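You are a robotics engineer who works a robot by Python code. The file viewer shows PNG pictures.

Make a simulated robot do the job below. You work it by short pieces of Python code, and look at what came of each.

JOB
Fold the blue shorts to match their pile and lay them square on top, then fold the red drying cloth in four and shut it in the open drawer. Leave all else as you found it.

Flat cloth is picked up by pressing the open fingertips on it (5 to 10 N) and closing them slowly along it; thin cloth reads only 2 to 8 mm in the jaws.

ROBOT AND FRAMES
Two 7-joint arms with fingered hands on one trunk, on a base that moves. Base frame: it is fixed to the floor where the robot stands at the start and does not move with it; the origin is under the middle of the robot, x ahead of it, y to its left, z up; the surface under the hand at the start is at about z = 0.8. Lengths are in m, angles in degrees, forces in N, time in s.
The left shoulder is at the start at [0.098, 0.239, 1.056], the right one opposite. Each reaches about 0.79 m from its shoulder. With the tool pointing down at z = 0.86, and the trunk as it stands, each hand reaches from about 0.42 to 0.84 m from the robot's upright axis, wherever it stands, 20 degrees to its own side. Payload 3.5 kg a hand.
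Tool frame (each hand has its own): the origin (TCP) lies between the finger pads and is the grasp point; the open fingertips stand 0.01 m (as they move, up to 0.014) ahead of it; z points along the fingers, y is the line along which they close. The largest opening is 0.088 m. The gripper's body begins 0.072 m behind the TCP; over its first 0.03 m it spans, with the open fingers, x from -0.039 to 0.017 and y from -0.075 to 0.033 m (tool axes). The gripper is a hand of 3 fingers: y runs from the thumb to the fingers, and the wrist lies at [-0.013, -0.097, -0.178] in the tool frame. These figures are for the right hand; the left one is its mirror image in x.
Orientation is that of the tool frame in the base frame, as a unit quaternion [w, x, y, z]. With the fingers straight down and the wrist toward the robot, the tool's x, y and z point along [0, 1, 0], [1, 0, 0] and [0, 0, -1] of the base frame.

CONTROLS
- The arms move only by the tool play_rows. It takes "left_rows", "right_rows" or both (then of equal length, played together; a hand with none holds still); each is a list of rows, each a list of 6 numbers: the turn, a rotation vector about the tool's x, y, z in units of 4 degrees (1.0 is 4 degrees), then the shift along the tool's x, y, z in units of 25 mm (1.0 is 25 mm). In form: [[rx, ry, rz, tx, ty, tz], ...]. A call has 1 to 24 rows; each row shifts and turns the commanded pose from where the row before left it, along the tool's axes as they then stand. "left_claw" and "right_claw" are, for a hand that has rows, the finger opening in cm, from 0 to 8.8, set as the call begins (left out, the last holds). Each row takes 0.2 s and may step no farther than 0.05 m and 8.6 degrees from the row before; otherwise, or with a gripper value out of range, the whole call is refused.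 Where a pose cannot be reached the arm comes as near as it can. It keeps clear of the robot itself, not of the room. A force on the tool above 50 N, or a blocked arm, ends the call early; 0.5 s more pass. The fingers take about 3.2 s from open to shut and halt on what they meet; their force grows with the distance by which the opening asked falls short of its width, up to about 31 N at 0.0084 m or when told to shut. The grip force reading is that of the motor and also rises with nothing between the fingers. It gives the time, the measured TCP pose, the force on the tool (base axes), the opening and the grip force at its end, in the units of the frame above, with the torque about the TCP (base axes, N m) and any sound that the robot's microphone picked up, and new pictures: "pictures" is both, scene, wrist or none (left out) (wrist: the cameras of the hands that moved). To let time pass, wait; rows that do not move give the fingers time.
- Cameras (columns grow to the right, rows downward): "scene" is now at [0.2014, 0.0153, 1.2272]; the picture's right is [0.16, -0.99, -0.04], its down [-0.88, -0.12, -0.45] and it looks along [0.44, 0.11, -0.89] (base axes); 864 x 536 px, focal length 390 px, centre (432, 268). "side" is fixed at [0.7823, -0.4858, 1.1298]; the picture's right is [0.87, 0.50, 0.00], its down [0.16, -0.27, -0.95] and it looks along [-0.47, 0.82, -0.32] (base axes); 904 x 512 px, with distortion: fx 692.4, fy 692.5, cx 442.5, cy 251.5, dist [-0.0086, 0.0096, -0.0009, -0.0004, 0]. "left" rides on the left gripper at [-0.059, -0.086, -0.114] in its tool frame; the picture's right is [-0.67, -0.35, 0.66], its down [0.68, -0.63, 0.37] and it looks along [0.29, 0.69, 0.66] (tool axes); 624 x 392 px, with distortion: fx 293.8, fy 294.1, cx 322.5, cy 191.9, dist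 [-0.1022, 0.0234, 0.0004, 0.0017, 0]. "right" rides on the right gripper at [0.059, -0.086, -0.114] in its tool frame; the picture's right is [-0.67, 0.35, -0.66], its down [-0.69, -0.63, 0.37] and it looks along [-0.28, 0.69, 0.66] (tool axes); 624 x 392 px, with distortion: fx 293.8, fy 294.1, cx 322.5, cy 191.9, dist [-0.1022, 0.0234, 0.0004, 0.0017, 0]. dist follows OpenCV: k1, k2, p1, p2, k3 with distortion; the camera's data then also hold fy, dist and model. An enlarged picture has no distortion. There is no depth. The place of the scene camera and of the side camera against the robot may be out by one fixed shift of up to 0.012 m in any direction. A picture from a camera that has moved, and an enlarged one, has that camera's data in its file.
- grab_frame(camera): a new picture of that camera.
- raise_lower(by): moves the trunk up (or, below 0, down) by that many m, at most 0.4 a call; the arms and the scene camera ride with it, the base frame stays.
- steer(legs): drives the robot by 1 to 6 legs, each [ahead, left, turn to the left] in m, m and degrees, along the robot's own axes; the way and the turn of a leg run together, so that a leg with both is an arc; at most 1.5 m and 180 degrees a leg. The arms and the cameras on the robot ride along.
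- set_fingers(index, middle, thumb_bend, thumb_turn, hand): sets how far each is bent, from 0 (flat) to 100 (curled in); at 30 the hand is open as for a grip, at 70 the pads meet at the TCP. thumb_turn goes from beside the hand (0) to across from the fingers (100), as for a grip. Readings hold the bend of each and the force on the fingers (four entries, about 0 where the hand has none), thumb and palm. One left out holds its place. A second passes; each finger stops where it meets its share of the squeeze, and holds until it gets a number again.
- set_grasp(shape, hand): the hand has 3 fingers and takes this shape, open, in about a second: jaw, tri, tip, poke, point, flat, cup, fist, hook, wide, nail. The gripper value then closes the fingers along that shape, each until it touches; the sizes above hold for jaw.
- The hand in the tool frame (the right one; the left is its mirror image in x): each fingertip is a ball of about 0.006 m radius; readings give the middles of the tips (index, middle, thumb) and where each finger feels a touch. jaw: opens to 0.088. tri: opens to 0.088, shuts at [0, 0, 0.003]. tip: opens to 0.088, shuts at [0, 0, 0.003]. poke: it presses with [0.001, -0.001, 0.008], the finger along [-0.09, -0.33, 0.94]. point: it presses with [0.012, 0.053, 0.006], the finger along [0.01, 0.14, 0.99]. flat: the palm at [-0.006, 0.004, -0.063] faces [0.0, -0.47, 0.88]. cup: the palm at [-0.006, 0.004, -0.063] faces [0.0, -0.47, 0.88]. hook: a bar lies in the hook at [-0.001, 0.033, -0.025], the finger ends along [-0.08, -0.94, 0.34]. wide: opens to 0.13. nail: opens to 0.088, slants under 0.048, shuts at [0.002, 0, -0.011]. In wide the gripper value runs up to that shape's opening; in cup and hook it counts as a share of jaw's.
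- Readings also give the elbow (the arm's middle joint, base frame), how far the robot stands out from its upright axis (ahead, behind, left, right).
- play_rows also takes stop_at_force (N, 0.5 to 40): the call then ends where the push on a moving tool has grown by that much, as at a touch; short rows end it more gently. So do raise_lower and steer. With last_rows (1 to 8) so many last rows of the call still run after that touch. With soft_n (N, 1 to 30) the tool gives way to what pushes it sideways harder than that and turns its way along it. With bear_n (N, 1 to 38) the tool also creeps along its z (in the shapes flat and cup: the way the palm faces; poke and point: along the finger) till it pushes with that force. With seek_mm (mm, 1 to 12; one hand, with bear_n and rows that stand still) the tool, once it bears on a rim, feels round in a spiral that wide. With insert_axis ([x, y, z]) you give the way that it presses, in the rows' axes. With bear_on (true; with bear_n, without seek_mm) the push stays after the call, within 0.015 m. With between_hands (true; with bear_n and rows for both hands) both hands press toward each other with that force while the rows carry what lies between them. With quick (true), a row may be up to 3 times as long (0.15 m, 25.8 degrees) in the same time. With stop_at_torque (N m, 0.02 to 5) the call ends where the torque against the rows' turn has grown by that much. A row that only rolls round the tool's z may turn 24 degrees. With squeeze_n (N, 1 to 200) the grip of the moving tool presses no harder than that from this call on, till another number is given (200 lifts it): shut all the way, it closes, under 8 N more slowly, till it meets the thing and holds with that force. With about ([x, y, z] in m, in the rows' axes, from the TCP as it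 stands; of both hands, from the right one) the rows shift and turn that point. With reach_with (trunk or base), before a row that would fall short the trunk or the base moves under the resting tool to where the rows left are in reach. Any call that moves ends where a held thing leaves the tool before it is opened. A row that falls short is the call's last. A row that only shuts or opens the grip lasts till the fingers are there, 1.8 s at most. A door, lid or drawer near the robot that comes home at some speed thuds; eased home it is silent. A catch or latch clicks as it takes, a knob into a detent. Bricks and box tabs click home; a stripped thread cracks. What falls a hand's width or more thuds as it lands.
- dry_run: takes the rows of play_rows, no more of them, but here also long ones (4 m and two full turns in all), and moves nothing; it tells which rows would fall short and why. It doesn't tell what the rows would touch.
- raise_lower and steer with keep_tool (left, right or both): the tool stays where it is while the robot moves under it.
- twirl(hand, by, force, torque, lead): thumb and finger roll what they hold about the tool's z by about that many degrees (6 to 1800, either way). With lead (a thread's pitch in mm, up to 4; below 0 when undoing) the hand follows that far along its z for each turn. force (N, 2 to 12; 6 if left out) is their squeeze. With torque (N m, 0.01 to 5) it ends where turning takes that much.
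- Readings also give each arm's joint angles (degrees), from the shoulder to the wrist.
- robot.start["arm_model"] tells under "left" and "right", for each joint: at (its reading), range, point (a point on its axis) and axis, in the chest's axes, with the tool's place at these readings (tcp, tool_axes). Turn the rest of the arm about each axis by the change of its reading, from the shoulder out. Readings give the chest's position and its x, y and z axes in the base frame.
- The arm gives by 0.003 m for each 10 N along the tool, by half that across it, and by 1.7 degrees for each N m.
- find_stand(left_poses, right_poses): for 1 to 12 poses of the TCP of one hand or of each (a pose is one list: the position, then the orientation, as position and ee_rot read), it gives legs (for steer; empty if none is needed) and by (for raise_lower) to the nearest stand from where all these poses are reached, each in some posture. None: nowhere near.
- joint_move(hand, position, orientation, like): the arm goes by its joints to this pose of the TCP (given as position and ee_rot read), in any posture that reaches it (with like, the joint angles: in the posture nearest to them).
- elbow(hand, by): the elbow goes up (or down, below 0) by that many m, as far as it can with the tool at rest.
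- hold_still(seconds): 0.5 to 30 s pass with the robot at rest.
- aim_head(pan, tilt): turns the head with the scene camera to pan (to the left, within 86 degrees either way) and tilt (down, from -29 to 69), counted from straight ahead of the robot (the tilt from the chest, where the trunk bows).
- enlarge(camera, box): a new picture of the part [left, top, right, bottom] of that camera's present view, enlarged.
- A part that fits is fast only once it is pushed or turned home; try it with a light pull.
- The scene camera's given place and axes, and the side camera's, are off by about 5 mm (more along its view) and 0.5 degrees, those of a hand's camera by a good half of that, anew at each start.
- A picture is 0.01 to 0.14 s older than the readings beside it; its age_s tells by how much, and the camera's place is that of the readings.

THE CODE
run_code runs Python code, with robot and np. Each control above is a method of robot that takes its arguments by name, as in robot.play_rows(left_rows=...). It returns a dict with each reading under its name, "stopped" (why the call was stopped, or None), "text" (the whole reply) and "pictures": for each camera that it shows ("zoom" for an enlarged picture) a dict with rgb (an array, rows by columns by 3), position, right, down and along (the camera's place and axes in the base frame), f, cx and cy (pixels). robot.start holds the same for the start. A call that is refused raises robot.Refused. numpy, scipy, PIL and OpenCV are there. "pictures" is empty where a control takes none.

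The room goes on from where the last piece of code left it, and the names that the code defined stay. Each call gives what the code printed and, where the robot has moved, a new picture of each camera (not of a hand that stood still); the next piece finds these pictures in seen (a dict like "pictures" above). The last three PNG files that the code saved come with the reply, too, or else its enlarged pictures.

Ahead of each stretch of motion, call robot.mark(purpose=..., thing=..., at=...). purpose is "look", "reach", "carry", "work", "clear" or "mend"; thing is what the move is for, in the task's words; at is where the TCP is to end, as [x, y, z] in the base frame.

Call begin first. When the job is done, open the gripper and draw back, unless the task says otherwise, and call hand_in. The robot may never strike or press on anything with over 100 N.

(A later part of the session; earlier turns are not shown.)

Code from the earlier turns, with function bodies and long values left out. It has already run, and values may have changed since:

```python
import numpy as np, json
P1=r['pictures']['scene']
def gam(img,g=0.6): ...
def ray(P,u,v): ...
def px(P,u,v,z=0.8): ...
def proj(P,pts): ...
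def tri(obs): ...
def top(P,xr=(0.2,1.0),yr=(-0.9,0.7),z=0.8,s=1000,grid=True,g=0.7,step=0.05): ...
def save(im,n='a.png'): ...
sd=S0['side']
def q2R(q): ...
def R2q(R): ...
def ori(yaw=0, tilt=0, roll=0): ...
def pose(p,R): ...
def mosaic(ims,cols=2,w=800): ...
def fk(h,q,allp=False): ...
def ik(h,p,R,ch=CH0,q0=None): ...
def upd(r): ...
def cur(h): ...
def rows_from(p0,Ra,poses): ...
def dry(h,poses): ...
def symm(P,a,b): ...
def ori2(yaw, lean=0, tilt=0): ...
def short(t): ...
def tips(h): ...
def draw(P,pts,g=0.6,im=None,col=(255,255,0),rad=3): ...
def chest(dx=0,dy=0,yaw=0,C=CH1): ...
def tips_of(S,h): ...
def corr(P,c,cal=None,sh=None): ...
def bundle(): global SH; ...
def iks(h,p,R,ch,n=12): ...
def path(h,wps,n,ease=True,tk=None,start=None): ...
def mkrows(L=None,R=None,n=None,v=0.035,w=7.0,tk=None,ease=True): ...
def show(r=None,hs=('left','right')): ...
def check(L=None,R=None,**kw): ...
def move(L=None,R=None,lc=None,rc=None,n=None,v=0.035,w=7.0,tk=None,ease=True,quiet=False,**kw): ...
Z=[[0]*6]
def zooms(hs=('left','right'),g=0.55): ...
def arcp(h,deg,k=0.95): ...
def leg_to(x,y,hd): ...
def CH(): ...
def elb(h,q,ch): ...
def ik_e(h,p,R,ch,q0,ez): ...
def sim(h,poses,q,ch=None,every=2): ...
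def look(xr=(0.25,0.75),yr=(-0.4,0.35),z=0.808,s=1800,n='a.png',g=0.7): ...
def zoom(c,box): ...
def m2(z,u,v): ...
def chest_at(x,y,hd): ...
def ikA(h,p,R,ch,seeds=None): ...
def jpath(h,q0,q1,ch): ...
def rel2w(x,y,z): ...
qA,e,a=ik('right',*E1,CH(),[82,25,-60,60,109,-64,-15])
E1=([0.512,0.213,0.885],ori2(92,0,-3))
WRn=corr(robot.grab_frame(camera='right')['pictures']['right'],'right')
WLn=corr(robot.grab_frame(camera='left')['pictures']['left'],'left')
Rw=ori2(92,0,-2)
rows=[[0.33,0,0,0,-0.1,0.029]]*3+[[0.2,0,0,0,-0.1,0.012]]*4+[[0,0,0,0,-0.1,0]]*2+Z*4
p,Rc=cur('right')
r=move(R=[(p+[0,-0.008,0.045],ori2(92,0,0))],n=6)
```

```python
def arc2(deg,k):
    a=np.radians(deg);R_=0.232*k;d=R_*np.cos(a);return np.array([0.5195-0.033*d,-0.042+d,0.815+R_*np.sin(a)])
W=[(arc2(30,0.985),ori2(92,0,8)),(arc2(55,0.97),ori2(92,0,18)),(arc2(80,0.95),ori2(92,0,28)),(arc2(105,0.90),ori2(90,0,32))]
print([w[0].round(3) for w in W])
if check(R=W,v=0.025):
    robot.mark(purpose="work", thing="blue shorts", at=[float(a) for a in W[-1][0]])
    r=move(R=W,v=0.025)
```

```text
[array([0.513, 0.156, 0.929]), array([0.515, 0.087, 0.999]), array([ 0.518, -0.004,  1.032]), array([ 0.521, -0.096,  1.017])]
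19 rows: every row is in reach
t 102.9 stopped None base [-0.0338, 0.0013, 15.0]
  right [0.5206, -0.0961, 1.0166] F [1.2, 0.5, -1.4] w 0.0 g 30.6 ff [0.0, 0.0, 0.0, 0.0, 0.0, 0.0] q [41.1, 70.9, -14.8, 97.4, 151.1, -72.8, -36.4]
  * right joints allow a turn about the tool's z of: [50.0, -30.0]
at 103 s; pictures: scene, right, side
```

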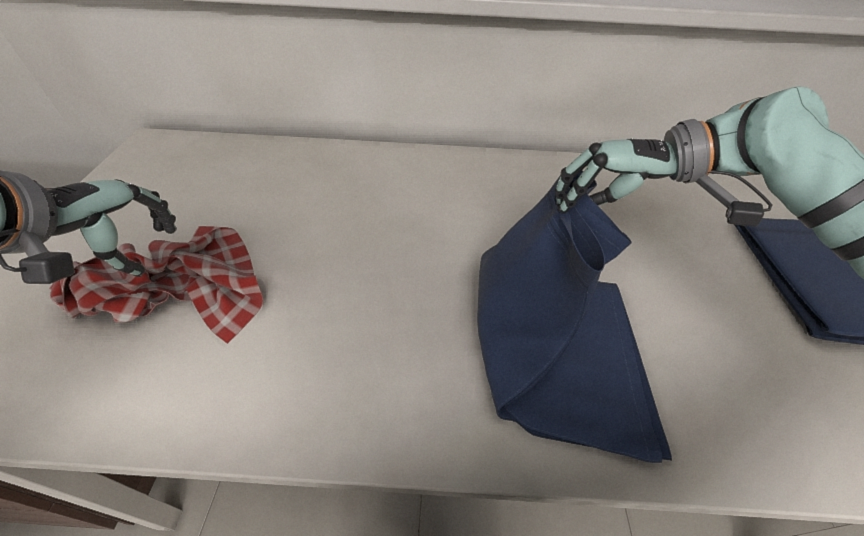

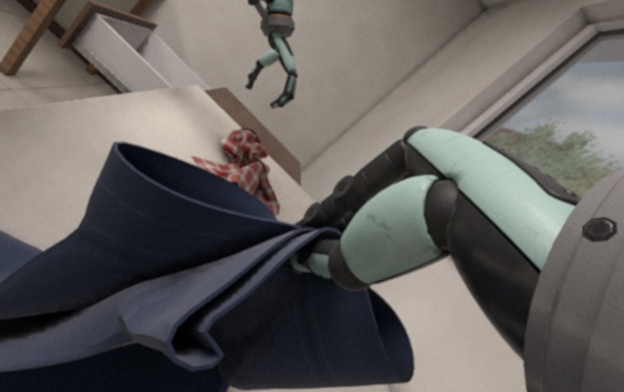

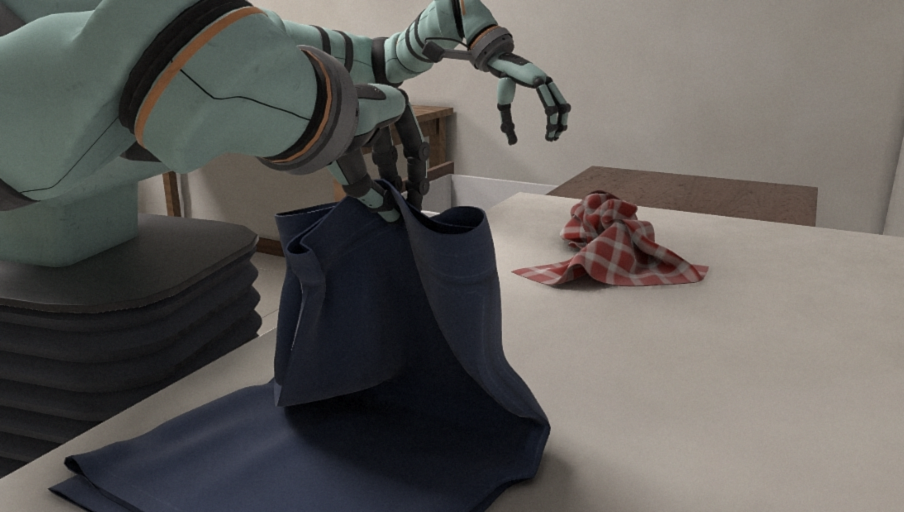

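```python
a=zoom('side',[200,170,620,512]);b=zoom('scene',[420,150,740,480]);c=corr(robot.grab_frame(camera='right')['pictures']['right'],'right');d=corr(robot.grab_frame(camera='left')['pictures']['left'],'left')
save(gam(a['rgb'],0.5),'a.png');save(gam(b['rgb'],0.5),'b.png');save(np.hstack([gam(c['rgb'],0.5),gam(d['rgb'],0.5)]),'c.png')
sS=corr(seen['side'],'side');sC=corr(seen['scene'],'scene')
print('lower leg waist corner',tri([(sS,276,214),(sC,631,241),(c,116,143)]))
print('upper leg waist corner',tri([(sS,290,250),(c,200,365)]))
print('centre fold corner',tri([(sS,470,232),(c,405,340)]))
print(px(sC,670,460,0.808),px(sC,616,284,0.803),px(sC,499,417,0.81),px(sC,483,255,0.83))
```

```text
lower leg waist corner (array([ 0.4509637 , -0.15296857,  1.02070655]), [np.float64(0.010376630390125392), np.float64(0.007977244271548384), np.float64(0.011516729688088293)])
upper leg waist corner (array([ 0.49242441, -0.17606066,  1.00144657]), [np.float64(0.0011364815680616148), np.float64(0.0011364815680614203)])
centre fold corner (array([ 0.58870123, -0.11831639,  1.01624975]), [np.float64(0.004459687905638929), np.float64(0.00445968790563919)])
[ 0.30764109 -0.25379937  0.808     ] [ 0.59144815 -0.25173893  0.803     ] [ 0.33779342 -0.04471698  0.81      ] [ 0.60621448 -0.01968811  0.83      ]
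at 104 s; pictures: a.png, b.png, c.png
```

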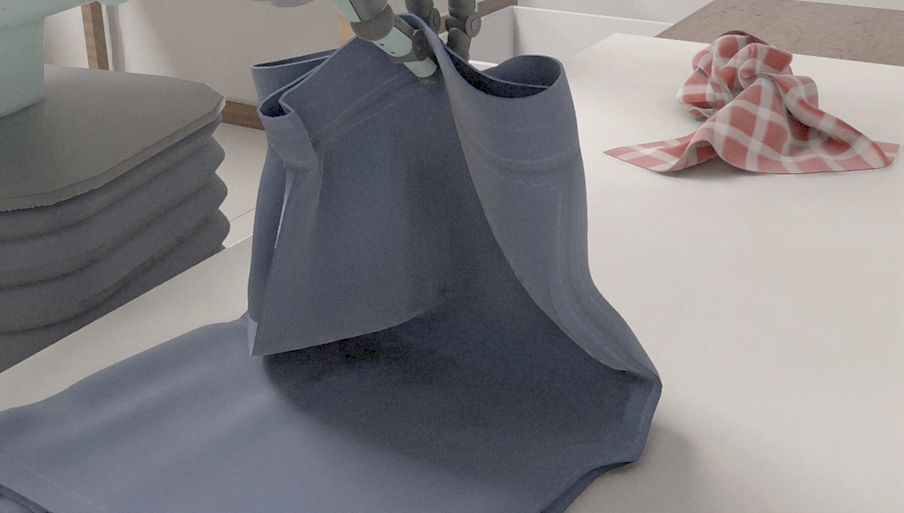

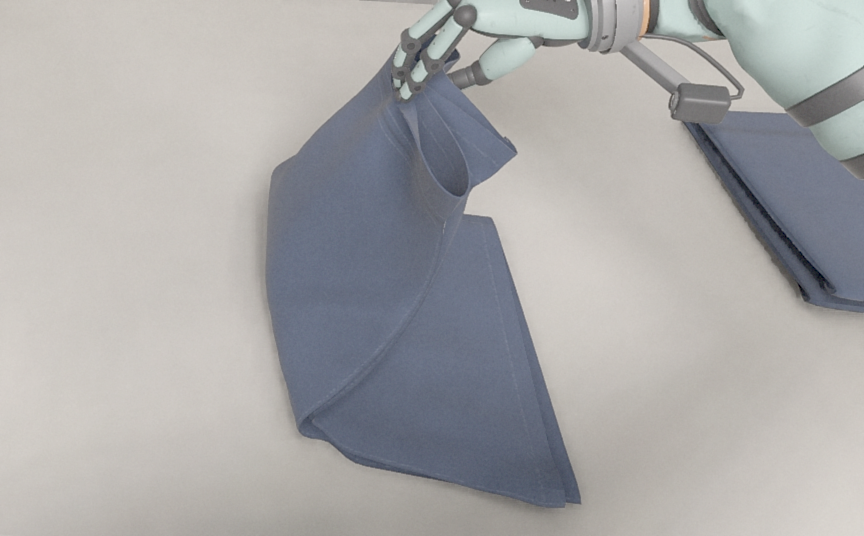

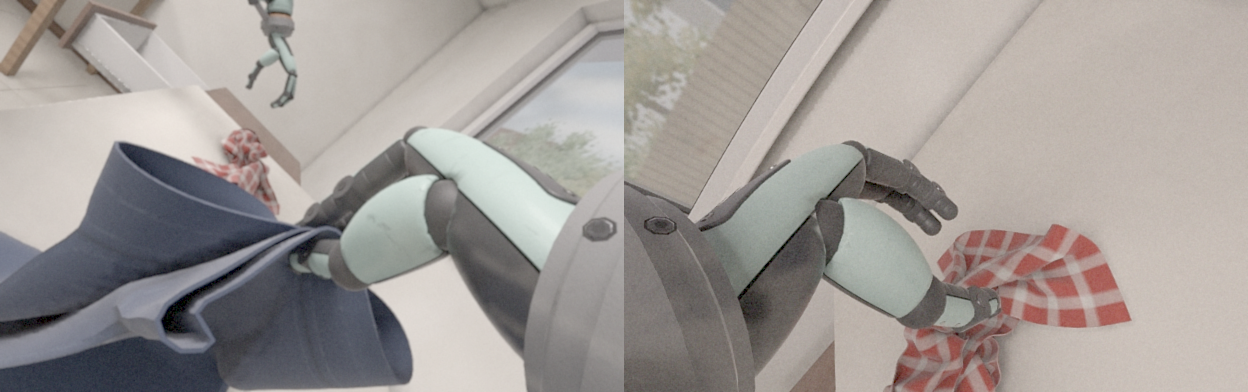

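```python
W=[([0.518,-0.19,0.985],ori2(88,0,30)),([0.515,-0.258,0.94],ori2(86,0,28))]
check(R=W+[([0.55,-0.268,0.87],ori2(86,0,26)),([0.53,-0.27,0.835],ori2(88,0,24))])
if check(R=W,v=0.025):
    robot.mark(purpose="work", thing="blue shorts", at=W[-1][0])
    r=move(R=W,v=0.025)
    save(gam(zoom('side',[100,250,620,512])['rgb'],0.5),'a.png');save(gam(zoom('scene',[460,200,800,490])['rgb'],0.5),'b.png')
```

```text
13 rows: every row is in reach
9 rows: every row is in reach
t 106.4 stopped None base [-0.0338, 0.0013, 15.0]
  right [0.5161, -0.2583, 0.9393] F [1.6, 0.6, -1.1] w 0.0 g 31.0 ff [0.0, 0.1, 0.1, 0.0, 0.0, 0.0] q [18.1, 67.7, 8.0, 83.9, 157.8, -97.8, -43.0]
  * right joints allow a turn about the tool's z of: [80.0, -10.0]
at 107 s; pictures: scene, right, side, a.png, b.png
```

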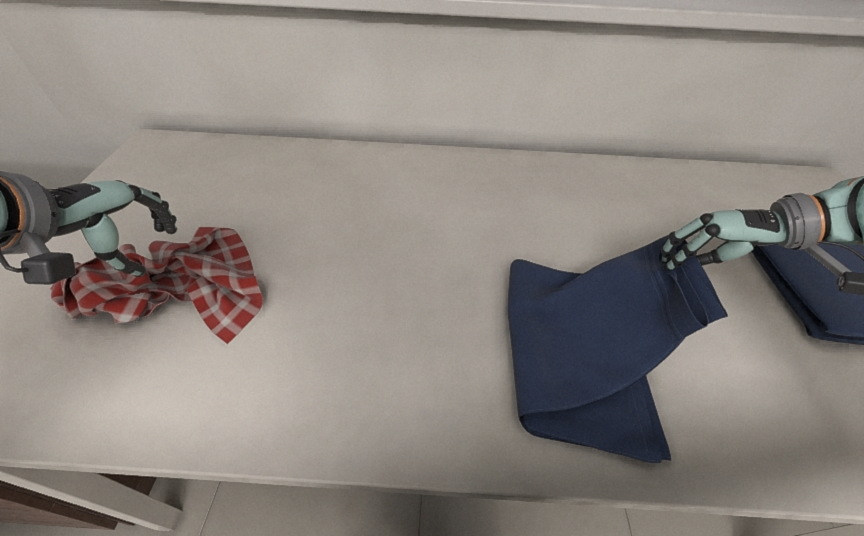

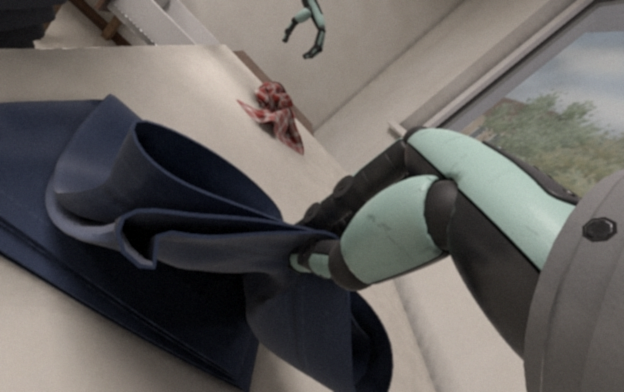

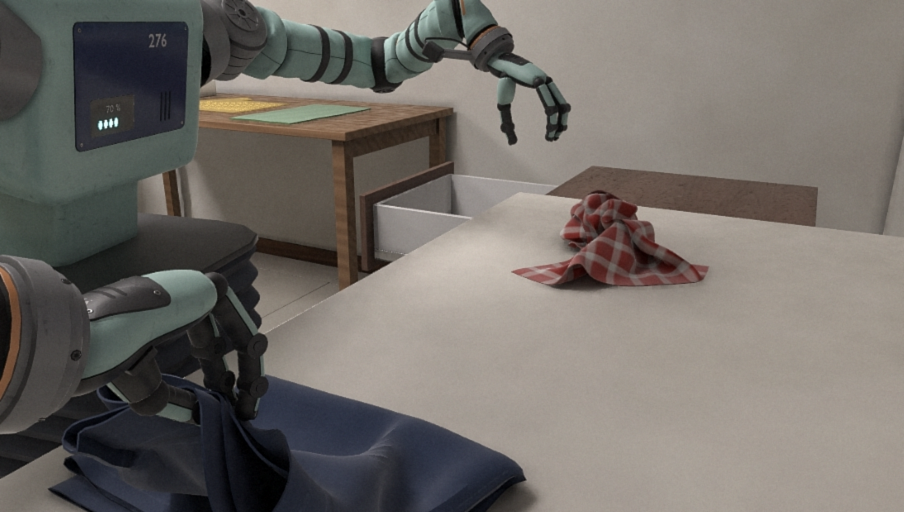

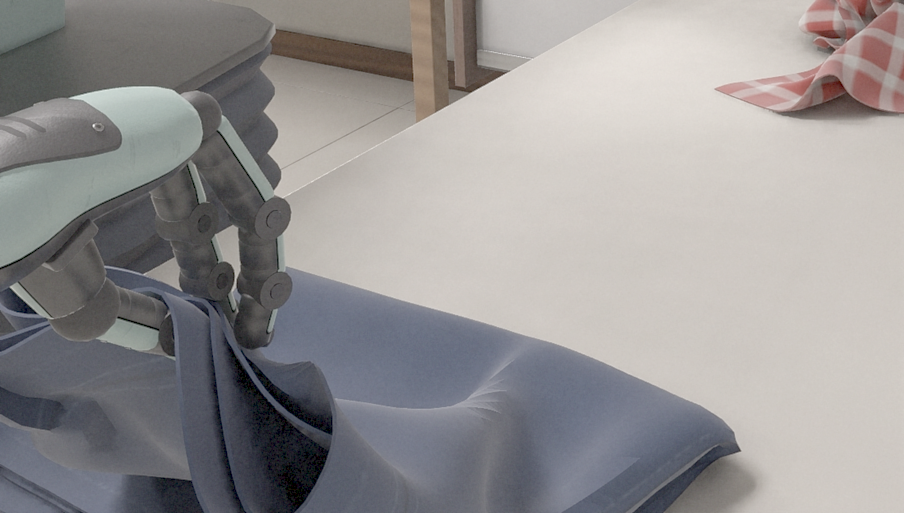

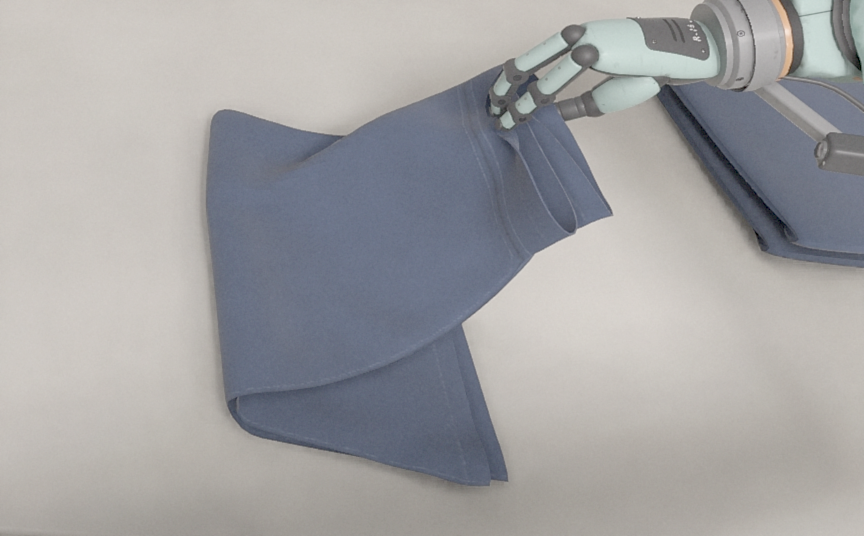

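```python
b=zoom('scene',[460,200,800,490]);c=corr(seen['right'],'right');sS=corr(seen['side'],'side')
print('inner near',tri([(b,611,214),(c,118,222)]),'outer near',tri([(b,576,232),(c,138,124)]))
print('fold ends',px(b,230,402,0.83),px(b,216,113,0.83))
save(gam(c['rgb'],0.45),'c.png')
for u,v in ((388,340),(375,391),(250,320),(290,370)):
    print((u,v),[px(c,u,v,z).round(3) for z in (0.85,0.88,0.91)])
for u,v in ((290,460),(262,511),(215,511)):
    print((u,v),[px(sS,u,v,z).round(3) for z in (0.85,0.88,0.91)])
```

```text
inner near (array([ 0.44539802, -0.30891809,  0.92707005]), [np.float64(0.0009490834341624299), np.float64(0.0009490834341624587)]) outer near (array([ 0.42333798, -0.27298402,  0.93503341]), [np.float64(0.00038109106747357427), np.float64(0.00038109106747361465)])
fold ends [ 0.33239662 -0.06902054  0.83      ] [ 0.59922551 -0.07154075  0.83      ]
(388, 340) [array([ 0.76 , -0.136,  0.85 ]), array([ 0.698, -0.186,  0.88 ]), array([ 0.635, -0.236,  0.91 ])]
(375, 391) [array([ 0.703, -0.225,  0.85 ]), array([ 0.652, -0.257,  0.88 ]), array([ 0.601, -0.288,  0.91 ])]
(250, 320) [array([ 0.548, -0.234,  0.85 ]), array([ 0.528, -0.264,  0.88 ]), array([ 0.509, -0.294,  0.91 ])]
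(290, 370) [array([ 0.59 , -0.253,  0.85 ]), array([ 0.562, -0.279,  0.88 ]), array([ 0.534, -0.305,  0.91 ])]
(290, 460) [array([ 0.486, -0.186,  0.85 ]), array([ 0.516, -0.217,  0.88 ]), array([ 0.547, -0.248,  0.91 ])]
(262, 511) [array([ 0.506, -0.234,  0.85 ]), array([ 0.535, -0.26 ,  0.88 ]), array([ 0.563, -0.286,  0.91 ])]
(215, 511) [array([ 0.481, -0.248,  0.85 ]), array([ 0.512, -0.273,  0.88 ]), array([ 0.544, -0.297,  0.91 ])]
at 107 s; pictures: c.png
```

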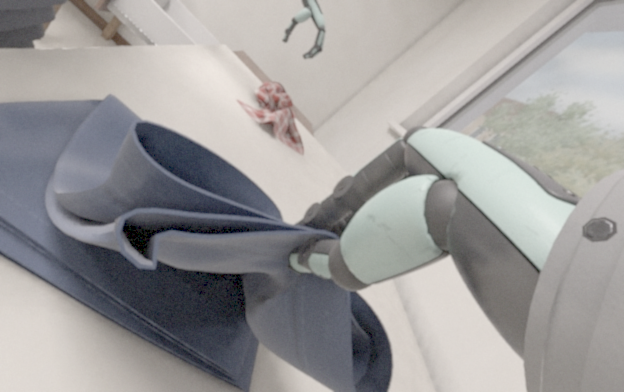

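```python
W=[([0.535,-0.260,0.89],ori2(87,0,27)),([0.520,-0.261,0.855],ori2(88,0,26)),([0.522,-0.261,0.832],ori2(89,0,25))]
if check(R=W,v=0.02):
    robot.mark(purpose="work", thing="blue shorts", at=W[-1][0])
    r=move(R=W,v=0.02)
    look(xr=(0.26,0.68),yr=(-0.4,0.05),z=0.815,s=2000)
```

```text
8 rows: every row is in reach
t 108.8 stopped None base [-0.0338, 0.0013, 15.0]
  right [0.5206, -0.2607, 0.8337] F [-1.1, -1.9, 5.6] w 0.0 g 30.8 ff [0.1, 0.0, 0.0, 0.0, 0.1, 0.1] q [21.3, 58.7, 0.9, 72.6, 150.5, -102.4, -53.5]
  * right joints allow a turn about the tool's z of: [70.0, -30.0]
at 109 s; pictures: scene, right, side, a.png
```

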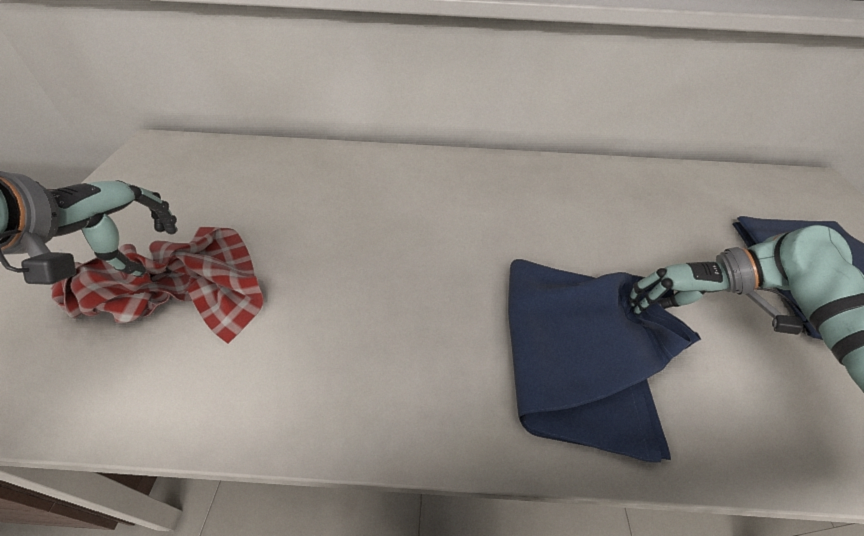

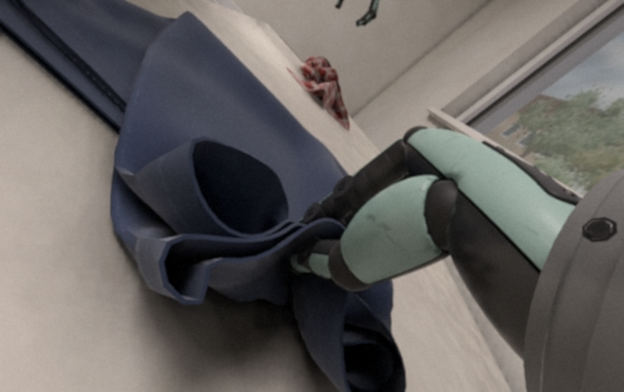

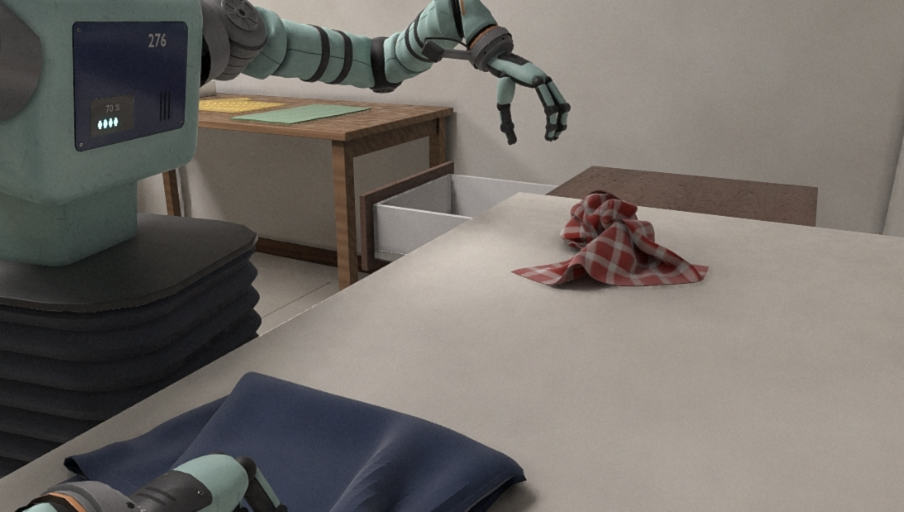

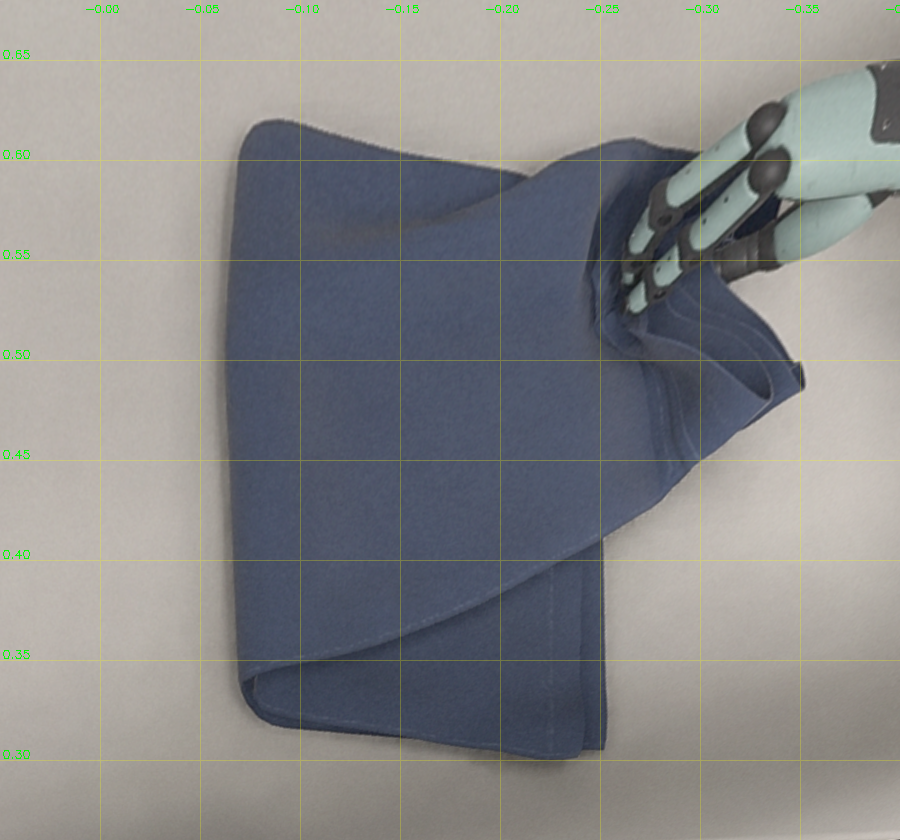

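```python
p,Rc=cur('right')
W=[(p+[0,0,0.010],Rc),(p+[0,-0.035,0.022],Rc),(p+[-0.01,-0.06,0.06],ori2(85,0,18)),(p+[-0.03,-0.05,0.13],ori2(70,0,8))]
tk=[0,1.3,2.2,3,4]
if check(R=W,tk=tk,n=17):
    robot.mark(purpose="clear", thing="blue shorts", at=[float(a) for a in W[-1][0]])
    r=move(R=W,tk=tk,n=17,rc=6.0,ease=False)
    look(xr=(0.26,0.68),yr=(-0.4,0.05),z=0.815,s=2000)
```

```text
17 rows: every row is in reach
t 112.6 stopped None base [-0.0338, 0.0014, 15.0]
  right [0.4916, -0.3101, 0.9628] F [1.1, -0.1, -1.2] w 0.0593 g 0.1 ff [0.1, 0.0, 0.0, 0.0, 0.0, 0.0] q [-0.7, 82.1, 20.9, 97.7, 143.4, -85.5, -27.7]
  * right joints allow a turn about the tool's z of: [170.0, -30.0]
at 113 s; pictures: scene, right, side, a.png
```

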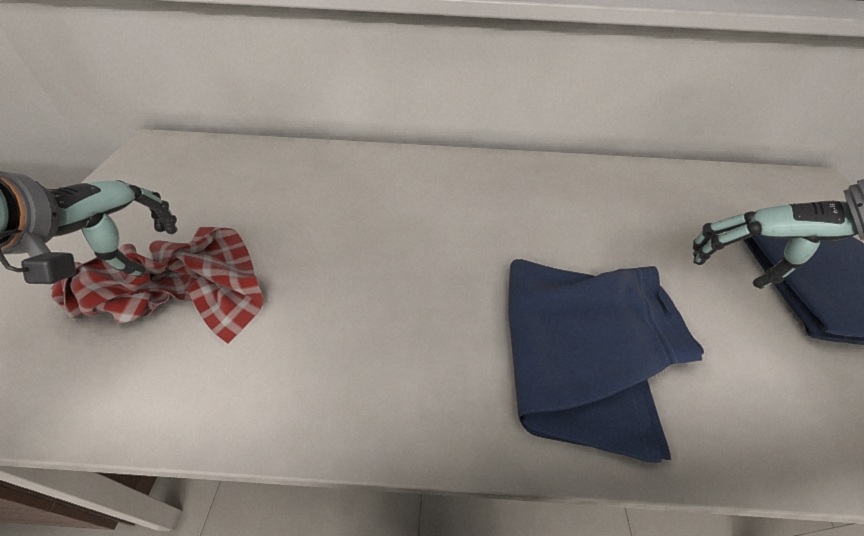

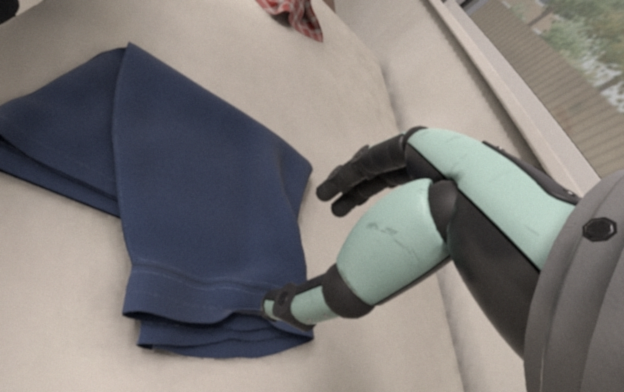

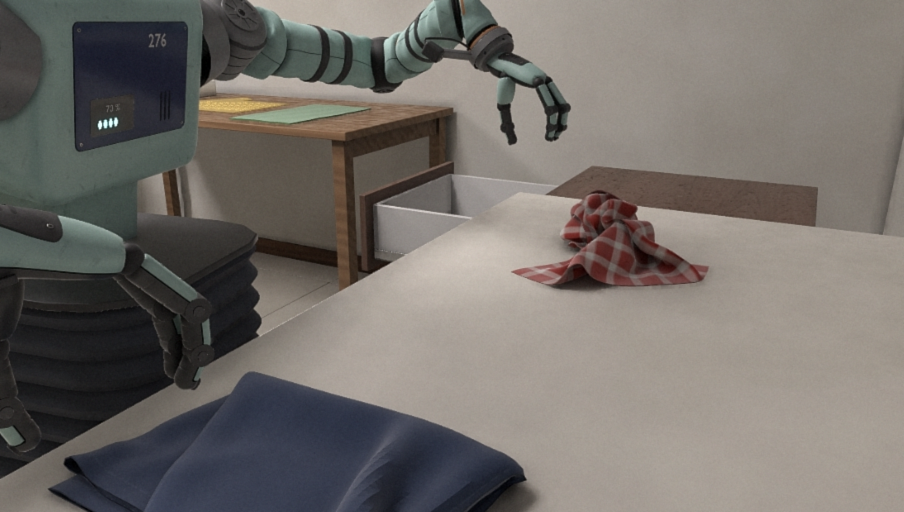

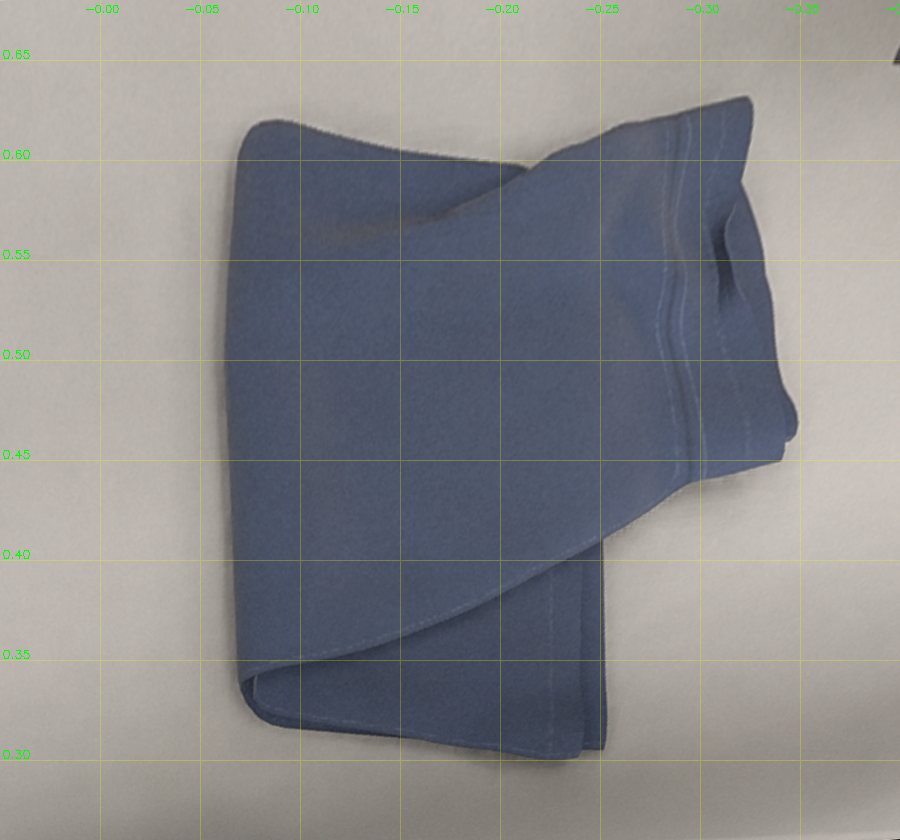

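```python
b=zoom('scene',[480,230,740,480]);c=corr(seen['right'],'right');sS=corr(seen['side'],'side');sC=corr(seen['scene'],'scene')
print('fold near top',tri([(sS,250,373),(c,130,44),(sC,519,414)]),'fold far',tri([(sS,524,474),(c,311,168),(sC,512,262)]))
print('chair leg',px(P1,617,310,0),px(P1,660,215,0))
for st in ((-0.035,0.30,-50),(-0.035,0.28,-60),(-0.035,0.22,-50),(-0.035,0.35,-60)):
    ch=chest_at(*st);print(st)
    for h,x in (('left',0.568),('right',0.37)):
        for tl in (10,30):
            q,e,a=ik(h,[x,-0.075,0.82],ori2(-90,0,tl),ch,[60,40,-40,85,60,-75,70]);print('  ',h,tl,q.round(0),round(e,1),round(a,1),elb(h,q,ch).round(2))
```

```text
fold near top (array([ 0.33760741, -0.07192419,  0.82241724]), [np.float64(0.004518728844237133), np.float64(0.0019254598095754802), np.float64(0.0036637262943613833)]) fold far (array([ 0.61271286, -0.07316285,  0.81473408]), [np.float64(0.001042161684529916), np.float64(0.0018105727725501797), np.float64(0.001016260595834673)])
chair leg [ 0.21378093 -1.32902154  0.        ] [ 0.4171288  -2.04367975  0.        ]
(-0.035, 0.3, -50)
   left 10 [ 56.  41. -30.  64.  90. -59. -12.] 0.0 0.0 [0.46 0.31 0.98]
   left 30 [ 45.  40. -24.  68. 102. -39. -38.] 0.0 0.0 [0.44 0.35 0.94]
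   right 10 [  65.  -13.  -41.   59.   31. -134.  139.] 0.0 0.0 [0.07 0.01 0.95]
   right 30 [  63.  -17.  -48.   51.   12. -132.  143.] 0.0 0.0 [0.08 0.04 0.94]
(-0.035, 0.28, -60)
   left 10 [ 37.  54. -17.  81.  89. -60.  -6.] 0.0 0.0 [0.47 0.32 0.96]
   left 30 [ 25.  45.  -3.  82.  97. -45. -32.] 0.0 0.0 [0.44 0.35 0.91]
   right 10 [  85.  -20.  -66.   39.   57. -119.  144.] 0.0 0.0 [0.08 0.01 1.02]
   right 30 [  90.  -21.  -90.   42.   65. -125.  161.] 9.6 2.8 [0.08 0.01 1.03]
(-0.035, 0.22, -50)
   left 10 [ 44.  52. -27.  81.  93. -59.  -9.] 0.0 0.0 [0.47 0.31 0.97]
   left 30 [ 32.  50. -20.  82. 107. -39. -38.] 0.0 0.0 [0.44 0.35 0.94]
   right 10 [  63.  -21.  -44.   58.   36. -145.  151.] 0.0 0.0 [ 0.08 -0.03  0.94]
   right 30 [  71.  -21.  -66.   48.   49. -152.  170.] 1.2 0.5 [ 0.1  -0.02  0.97]
(-0.035, 0.35, -60)
   left 10 [ 50.  45. -21.  65.  86. -61.  -9.] 0.0 0.0 [0.46 0.31 0.97]
   left 30 [ 38.  37.  -4.  69.  91. -47. -34.] 0.0 0.0 [0.43 0.34 0.91]
   right 10 [  89.  -17.  -68.   31.   54. -105.  133.] 0.0 0.0 [0.08 0.06 1.03]
   right 30 [  90.  -21.  -90.   29.   56. -109.  147.] 3.7 1.1 [0.08 0.08 1.03]
at 113 s; pictures: 297_zoom.png
```

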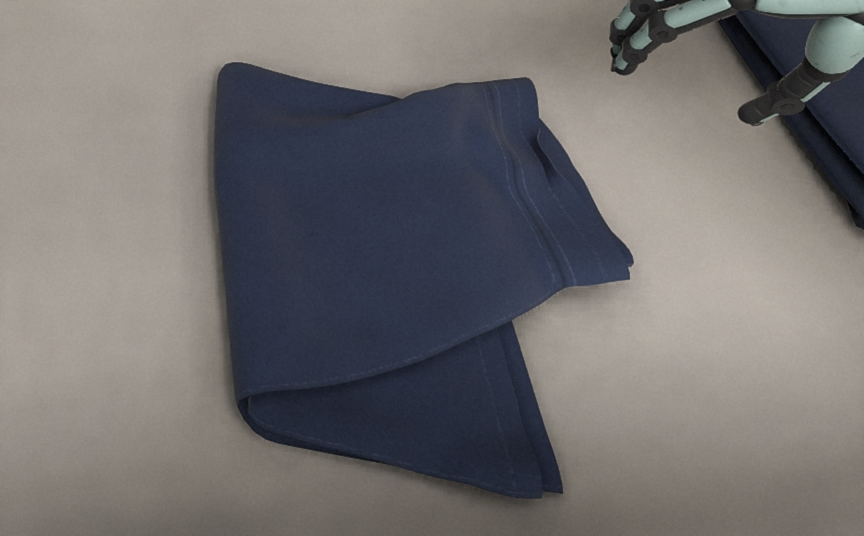

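```python
for st in ((-0.035,0.36,-45),(-0.035,0.33,-40),(-0.035,0.30,-35),(-0.035,0.36,-35)):
    ch=chest_at(*st);print(st)
    for h,x,yw in (('left',0.568,-90),('right',0.372,-80)):
        for p,tl in (([x,-0.075,0.82],10),([x,-0.09,0.82],30),([x,-0.15,1.1],30)):
            q,e,a=ik(h,p,ori2(yw,0,tl),ch,[60,40,-40,85,60,-75,70]);print('  ',h,tl,q.round(0),round(e,1),round(a,1),elb(h,q,ch).round(2))
```

```text
(-0.035, 0.36, -45)
   left 10 [ 77.  19. -26.  23.  90. -57. -35.] 0.0 0.0 [0.4  0.27 1.03]
   left 30 [ 67.  20. -20.  31. 107. -44. -59.] 0.0 0.0 [0.4  0.3  0.98]
   left 30 [103.  22. -41.  11. 121. -56. -36.] 1.8 0.4 [0.39 0.24 1.17]
   right 10 [  62.    5.  -43.   72.   36. -126.  127.] 0.0 0.0 [ 0.06 -0.    0.94]
   right 30 [  57.    2.  -48.   70.   10. -120.  127.] 0.0 0.0 [0.05 0.02 0.92]
   right 30 [  83.    9.  -28.   79.   34. -143.  112.] 0.0 0.0 [ 0.1  -0.03  1.04]
(-0.035, 0.33, -40)
   left 10 [ 77.  15. -23.  24.  88. -59. -35.] 0.0 0.0 [0.4  0.27 1.02]
   left 30 [ 68.  17. -22.  31. 109. -46. -60.] 0.0 0.0 [0.4  0.3  0.98]
   left 30 [104.  19. -38.  11. 119. -58. -37.] 1.1 0.3 [0.39 0.23 1.17]
   right 10 [  54.    3.  -37.   80.   32. -135.  129.] 0.0 0.0 [ 0.07 -0.01  0.91]
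   right 30 [  51.    2.  -43.   77.    6. -127.  127.] 0.0 0.0 [0.05 0.01 0.89]
   right 30 [  75.    2.  -16.   87.   17. -145.  102.] 0.0 0.0 [ 0.13 -0.02  1.  ]
(-0.035, 0.3, -35)
   left 10 [ 78.  12. -24.  23.  89. -60. -37.] 0.0 0.0 [0.39 0.26 1.03]
   left 30 [ 69.  13. -20.  30. 107. -49. -61.] 0.0 0.0 [0.39 0.29 0.98]
   left 30 [105.  15. -36.  11. 119. -60. -38.] 0.9 0.2 [0.38 0.23 1.17]
   right 10 [  46.   -1.  -29.   87.   22. -140.  126.] 0.0 0.0 [ 0.07 -0.    0.88]
   right 30 [  44.    1.  -39.   84.    2. -132.  126.] 0.0 0.0 [ 0.06 -0.    0.87]
   right 30 [  71.   -2.  -11.   95.    9. -149.   97.] 0.0 0.0 [ 0.15 -0.02  0.98]
(-0.035, 0.36, -35)
   left 10 [ 87.   8. -69.  11. 131. -43. -46.] 24.2 5.2 [0.37 0.28 1.05]
   left 30 [ 80.   7. -43.  11. 137. -38. -77.] 21.4 4.0 [0.37 0.3  1.03]
   left 30 [106.  12. -51.  11. 128. -46. -40.] 27.9 6.2 [0.36 0.27 1.16]
   right 10 [  49.    7.  -28.   86.   27. -133.  122.] 0.0 0.0 [0.07 0.01 0.89]
   right 30 [  47.    9.  -39.   83.    7. -126.  125.] 0.0 0.0 [0.05 0.01 0.88]
   right 30 [  72.    9.  -12.   92.   19. -145.   99.] 0.0 0.0 [ 0.14 -0.02  0.99]
at 113 s; pictures: none, as the robot has not moved
```

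```python
robot.mark(purpose="reach", thing="blue shorts", at=[0.57,-0.07,0.9])
r=upd(robot.steer(legs=[leg_to(-0.04,0.31,-46)]));show(r)
RL3=ori2(-90,0,10);RR3=ori2(-82,0,10)
LW=[([0.566,-0.066,0.885],RL3)];RW=[([0.15,-0.2,0.97],ori2(-35,0,10)),([0.33,-0.09,0.93],ori2(-75,0,10)),([0.372,-0.066,0.885],RR3)]
check(L=LW,R=RW)
check(L=LW+[([0.566,-0.066,0.82],RL3)],R=RW+[([0.372,-0.066,0.82],RR3)])
```

```text
t 116.0 stopped None base [0.1066, 0.2534, -44.8]
  left [0.656, 0.0535, 0.9886] F [0.0, 0.6, -0.8] w 0.0455 g 0.0 ff [0.0, 0.0, 0.0, 0.1, 0.0, 0.0] q [48.3, 71.8, -22.4, 120.3, 84.3, -80.2, 56.8]
  right [0.1019, -0.3557, 0.9619] F [0.2, -1.2, 0.5] w 0.0593 g 0.2 ff [0.1, 0.0, 0.0, 0.0, 0.0, 0.0] q [-0.6, 82.1, 20.8, 97.8, 143.3, -85.5, -27.7]
20 rows: right hand would fall short: row 8, 9, 10, 11, 12, 13, 14, 15, 16, 17, 18, 19, 20 (row 8: joint 4 at its end (1 is at the shoulder); short by 0.018 m and 5.0 degrees; another posture of the arm reaches the last pose; with reach_with the robot looks for a place from which the rows are in reach)
22 rows: right hand would fall short: row 8, 9, 10, 11, 12, 13, 14, 15, 16, 17, 18, 19 (row 8: joint 4 at its end (1 is at the shoulder); short by 0.018 m and 5.0 degrees; another posture of the arm reaches the last pose; with reach_with the robot looks for a place from which the rows are in reach)
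at 116 s; pictures: scene, right, left, side
```

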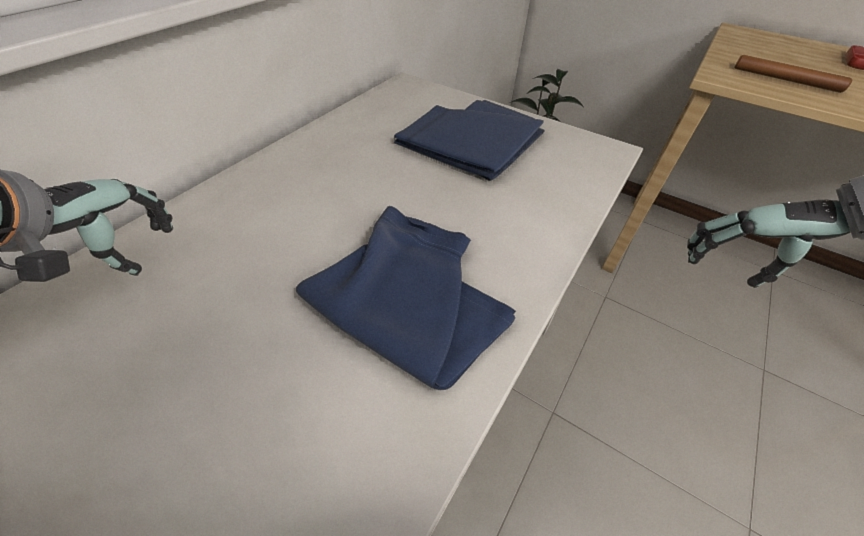

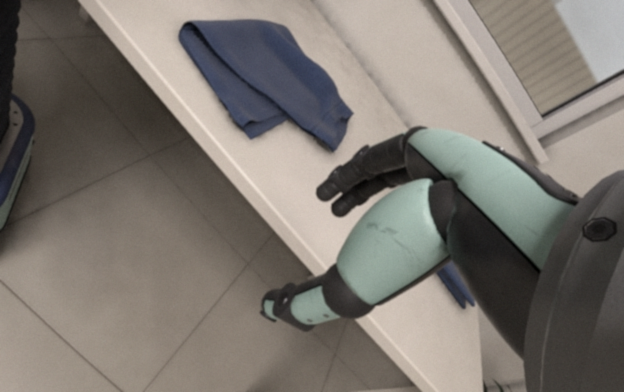

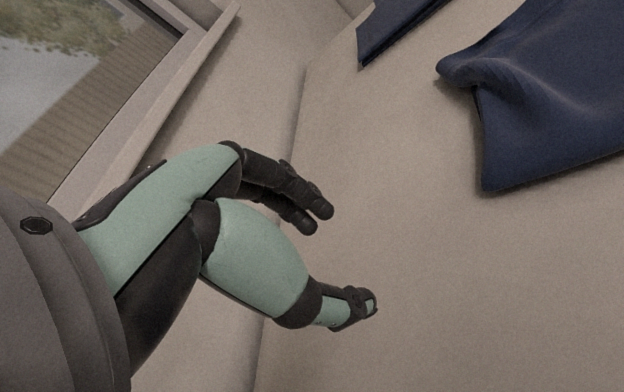

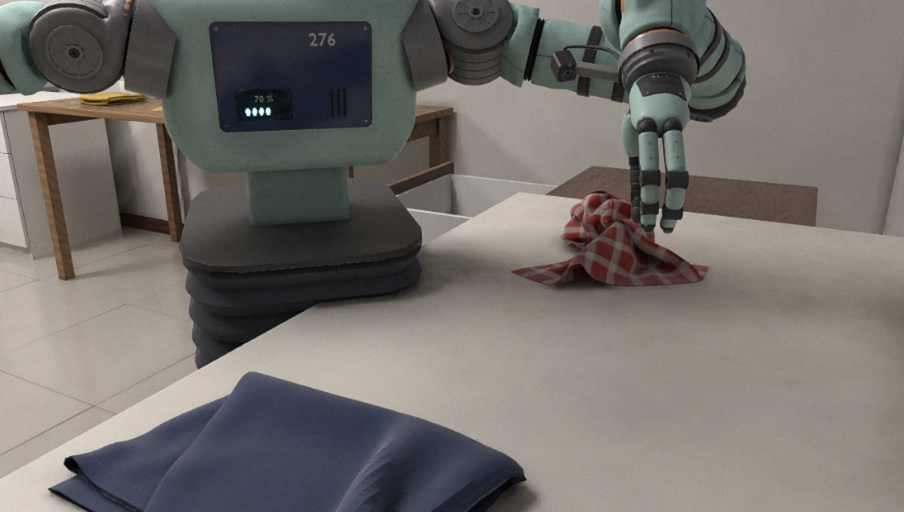

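```python
print(r['text'])
s1=robot.grab_frame(camera='side')['pictures']['side']
save(gam(zoom('side',[160,150,480,400])['rgb'],0.5),'a.png')
P=corr(seen['scene'],'scene')
save(top(P,xr=(0.15,0.9),yr=(-0.95,0.3),z=0.8,s=1100),'b.png')
d=np.abs(s1['rgb'].astype(int)-sd['rgb'].astype(int)).mean(2)
save(np.clip(d*6,0,255).astype(np.uint8),'c.png')
```

```text
t: 116.0
left_position: [0.656, 0.0535, 0.9886]
left_ee_rot: [0.086, 0.972, 0.22, 0.017]
left_wrist_force: [0.0, 0.6, -0.8]
left_wrist_torque: [-0.31, -0.08, -0.03]
left_grip_width: 0.0455
left_grasp_force: 0.0
left_shape: jaw
left_bend: [50.0, 49.0, 49.0, 100.0]
left_finger forces: [0.0, 0.0, 0.0, 0.1, 0.0, 0.0]
left_fingertips: [[-0.0047, 0.0288, 0.0032], [0.01, 0.0297, 0.0031], [-0.0008, -0.0302, 0.0031]]
left_joint angles: [48.3, 71.8, -22.4, 120.3, 84.3, -80.2, 56.8]
left_elbow: [0.618, 0.45, 1.062]
right_position: [0.1019, -0.3557, 0.9619]
right_ee_rot: [0.042, 0.638, 0.767, 0.054]
right_wrist_force: [0.2, -1.2, 0.5]
right_wrist_torque: [0.46, -0.05, 0.33]
right_grip_width: 0.0593
right_grasp_force: 0.2
right_shape: jaw
right_bend: [43.0, 42.0, 44.0, 99.0]
right_finger forces: [0.1, 0.0, 0.0, 0.0, 0.0, 0.0]
right_fingertips: [[0.0056, 0.0356, 0.003], [-0.0084, 0.0363, 0.0043], [0.0001, -0.0374, 0.0011]]
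right_joint angles: [-0.6, 82.1, 20.8, 97.8, 143.3, -85.5, -27.7]
right_elbow: [-0.213, -0.186, 1.076]
trunk travel left (down, up): [-0.196, 0.258]
robot x, y, heading: [0.1066, 0.2534, -44.8]
stands out: [0.58, 0.26, 0.57, 0.61]
chest position: [0.1267, 0.2371, 1.1176]
chest axes: [[0.6992, -0.6923, -0.1786], [0.7036, 0.7106, 0.0002], [0.1267, -0.1258, 0.9839]]
head pan, tilt: [-9.9, 38.1]
at 116 s; pictures: a.png, b.png, c.png
```

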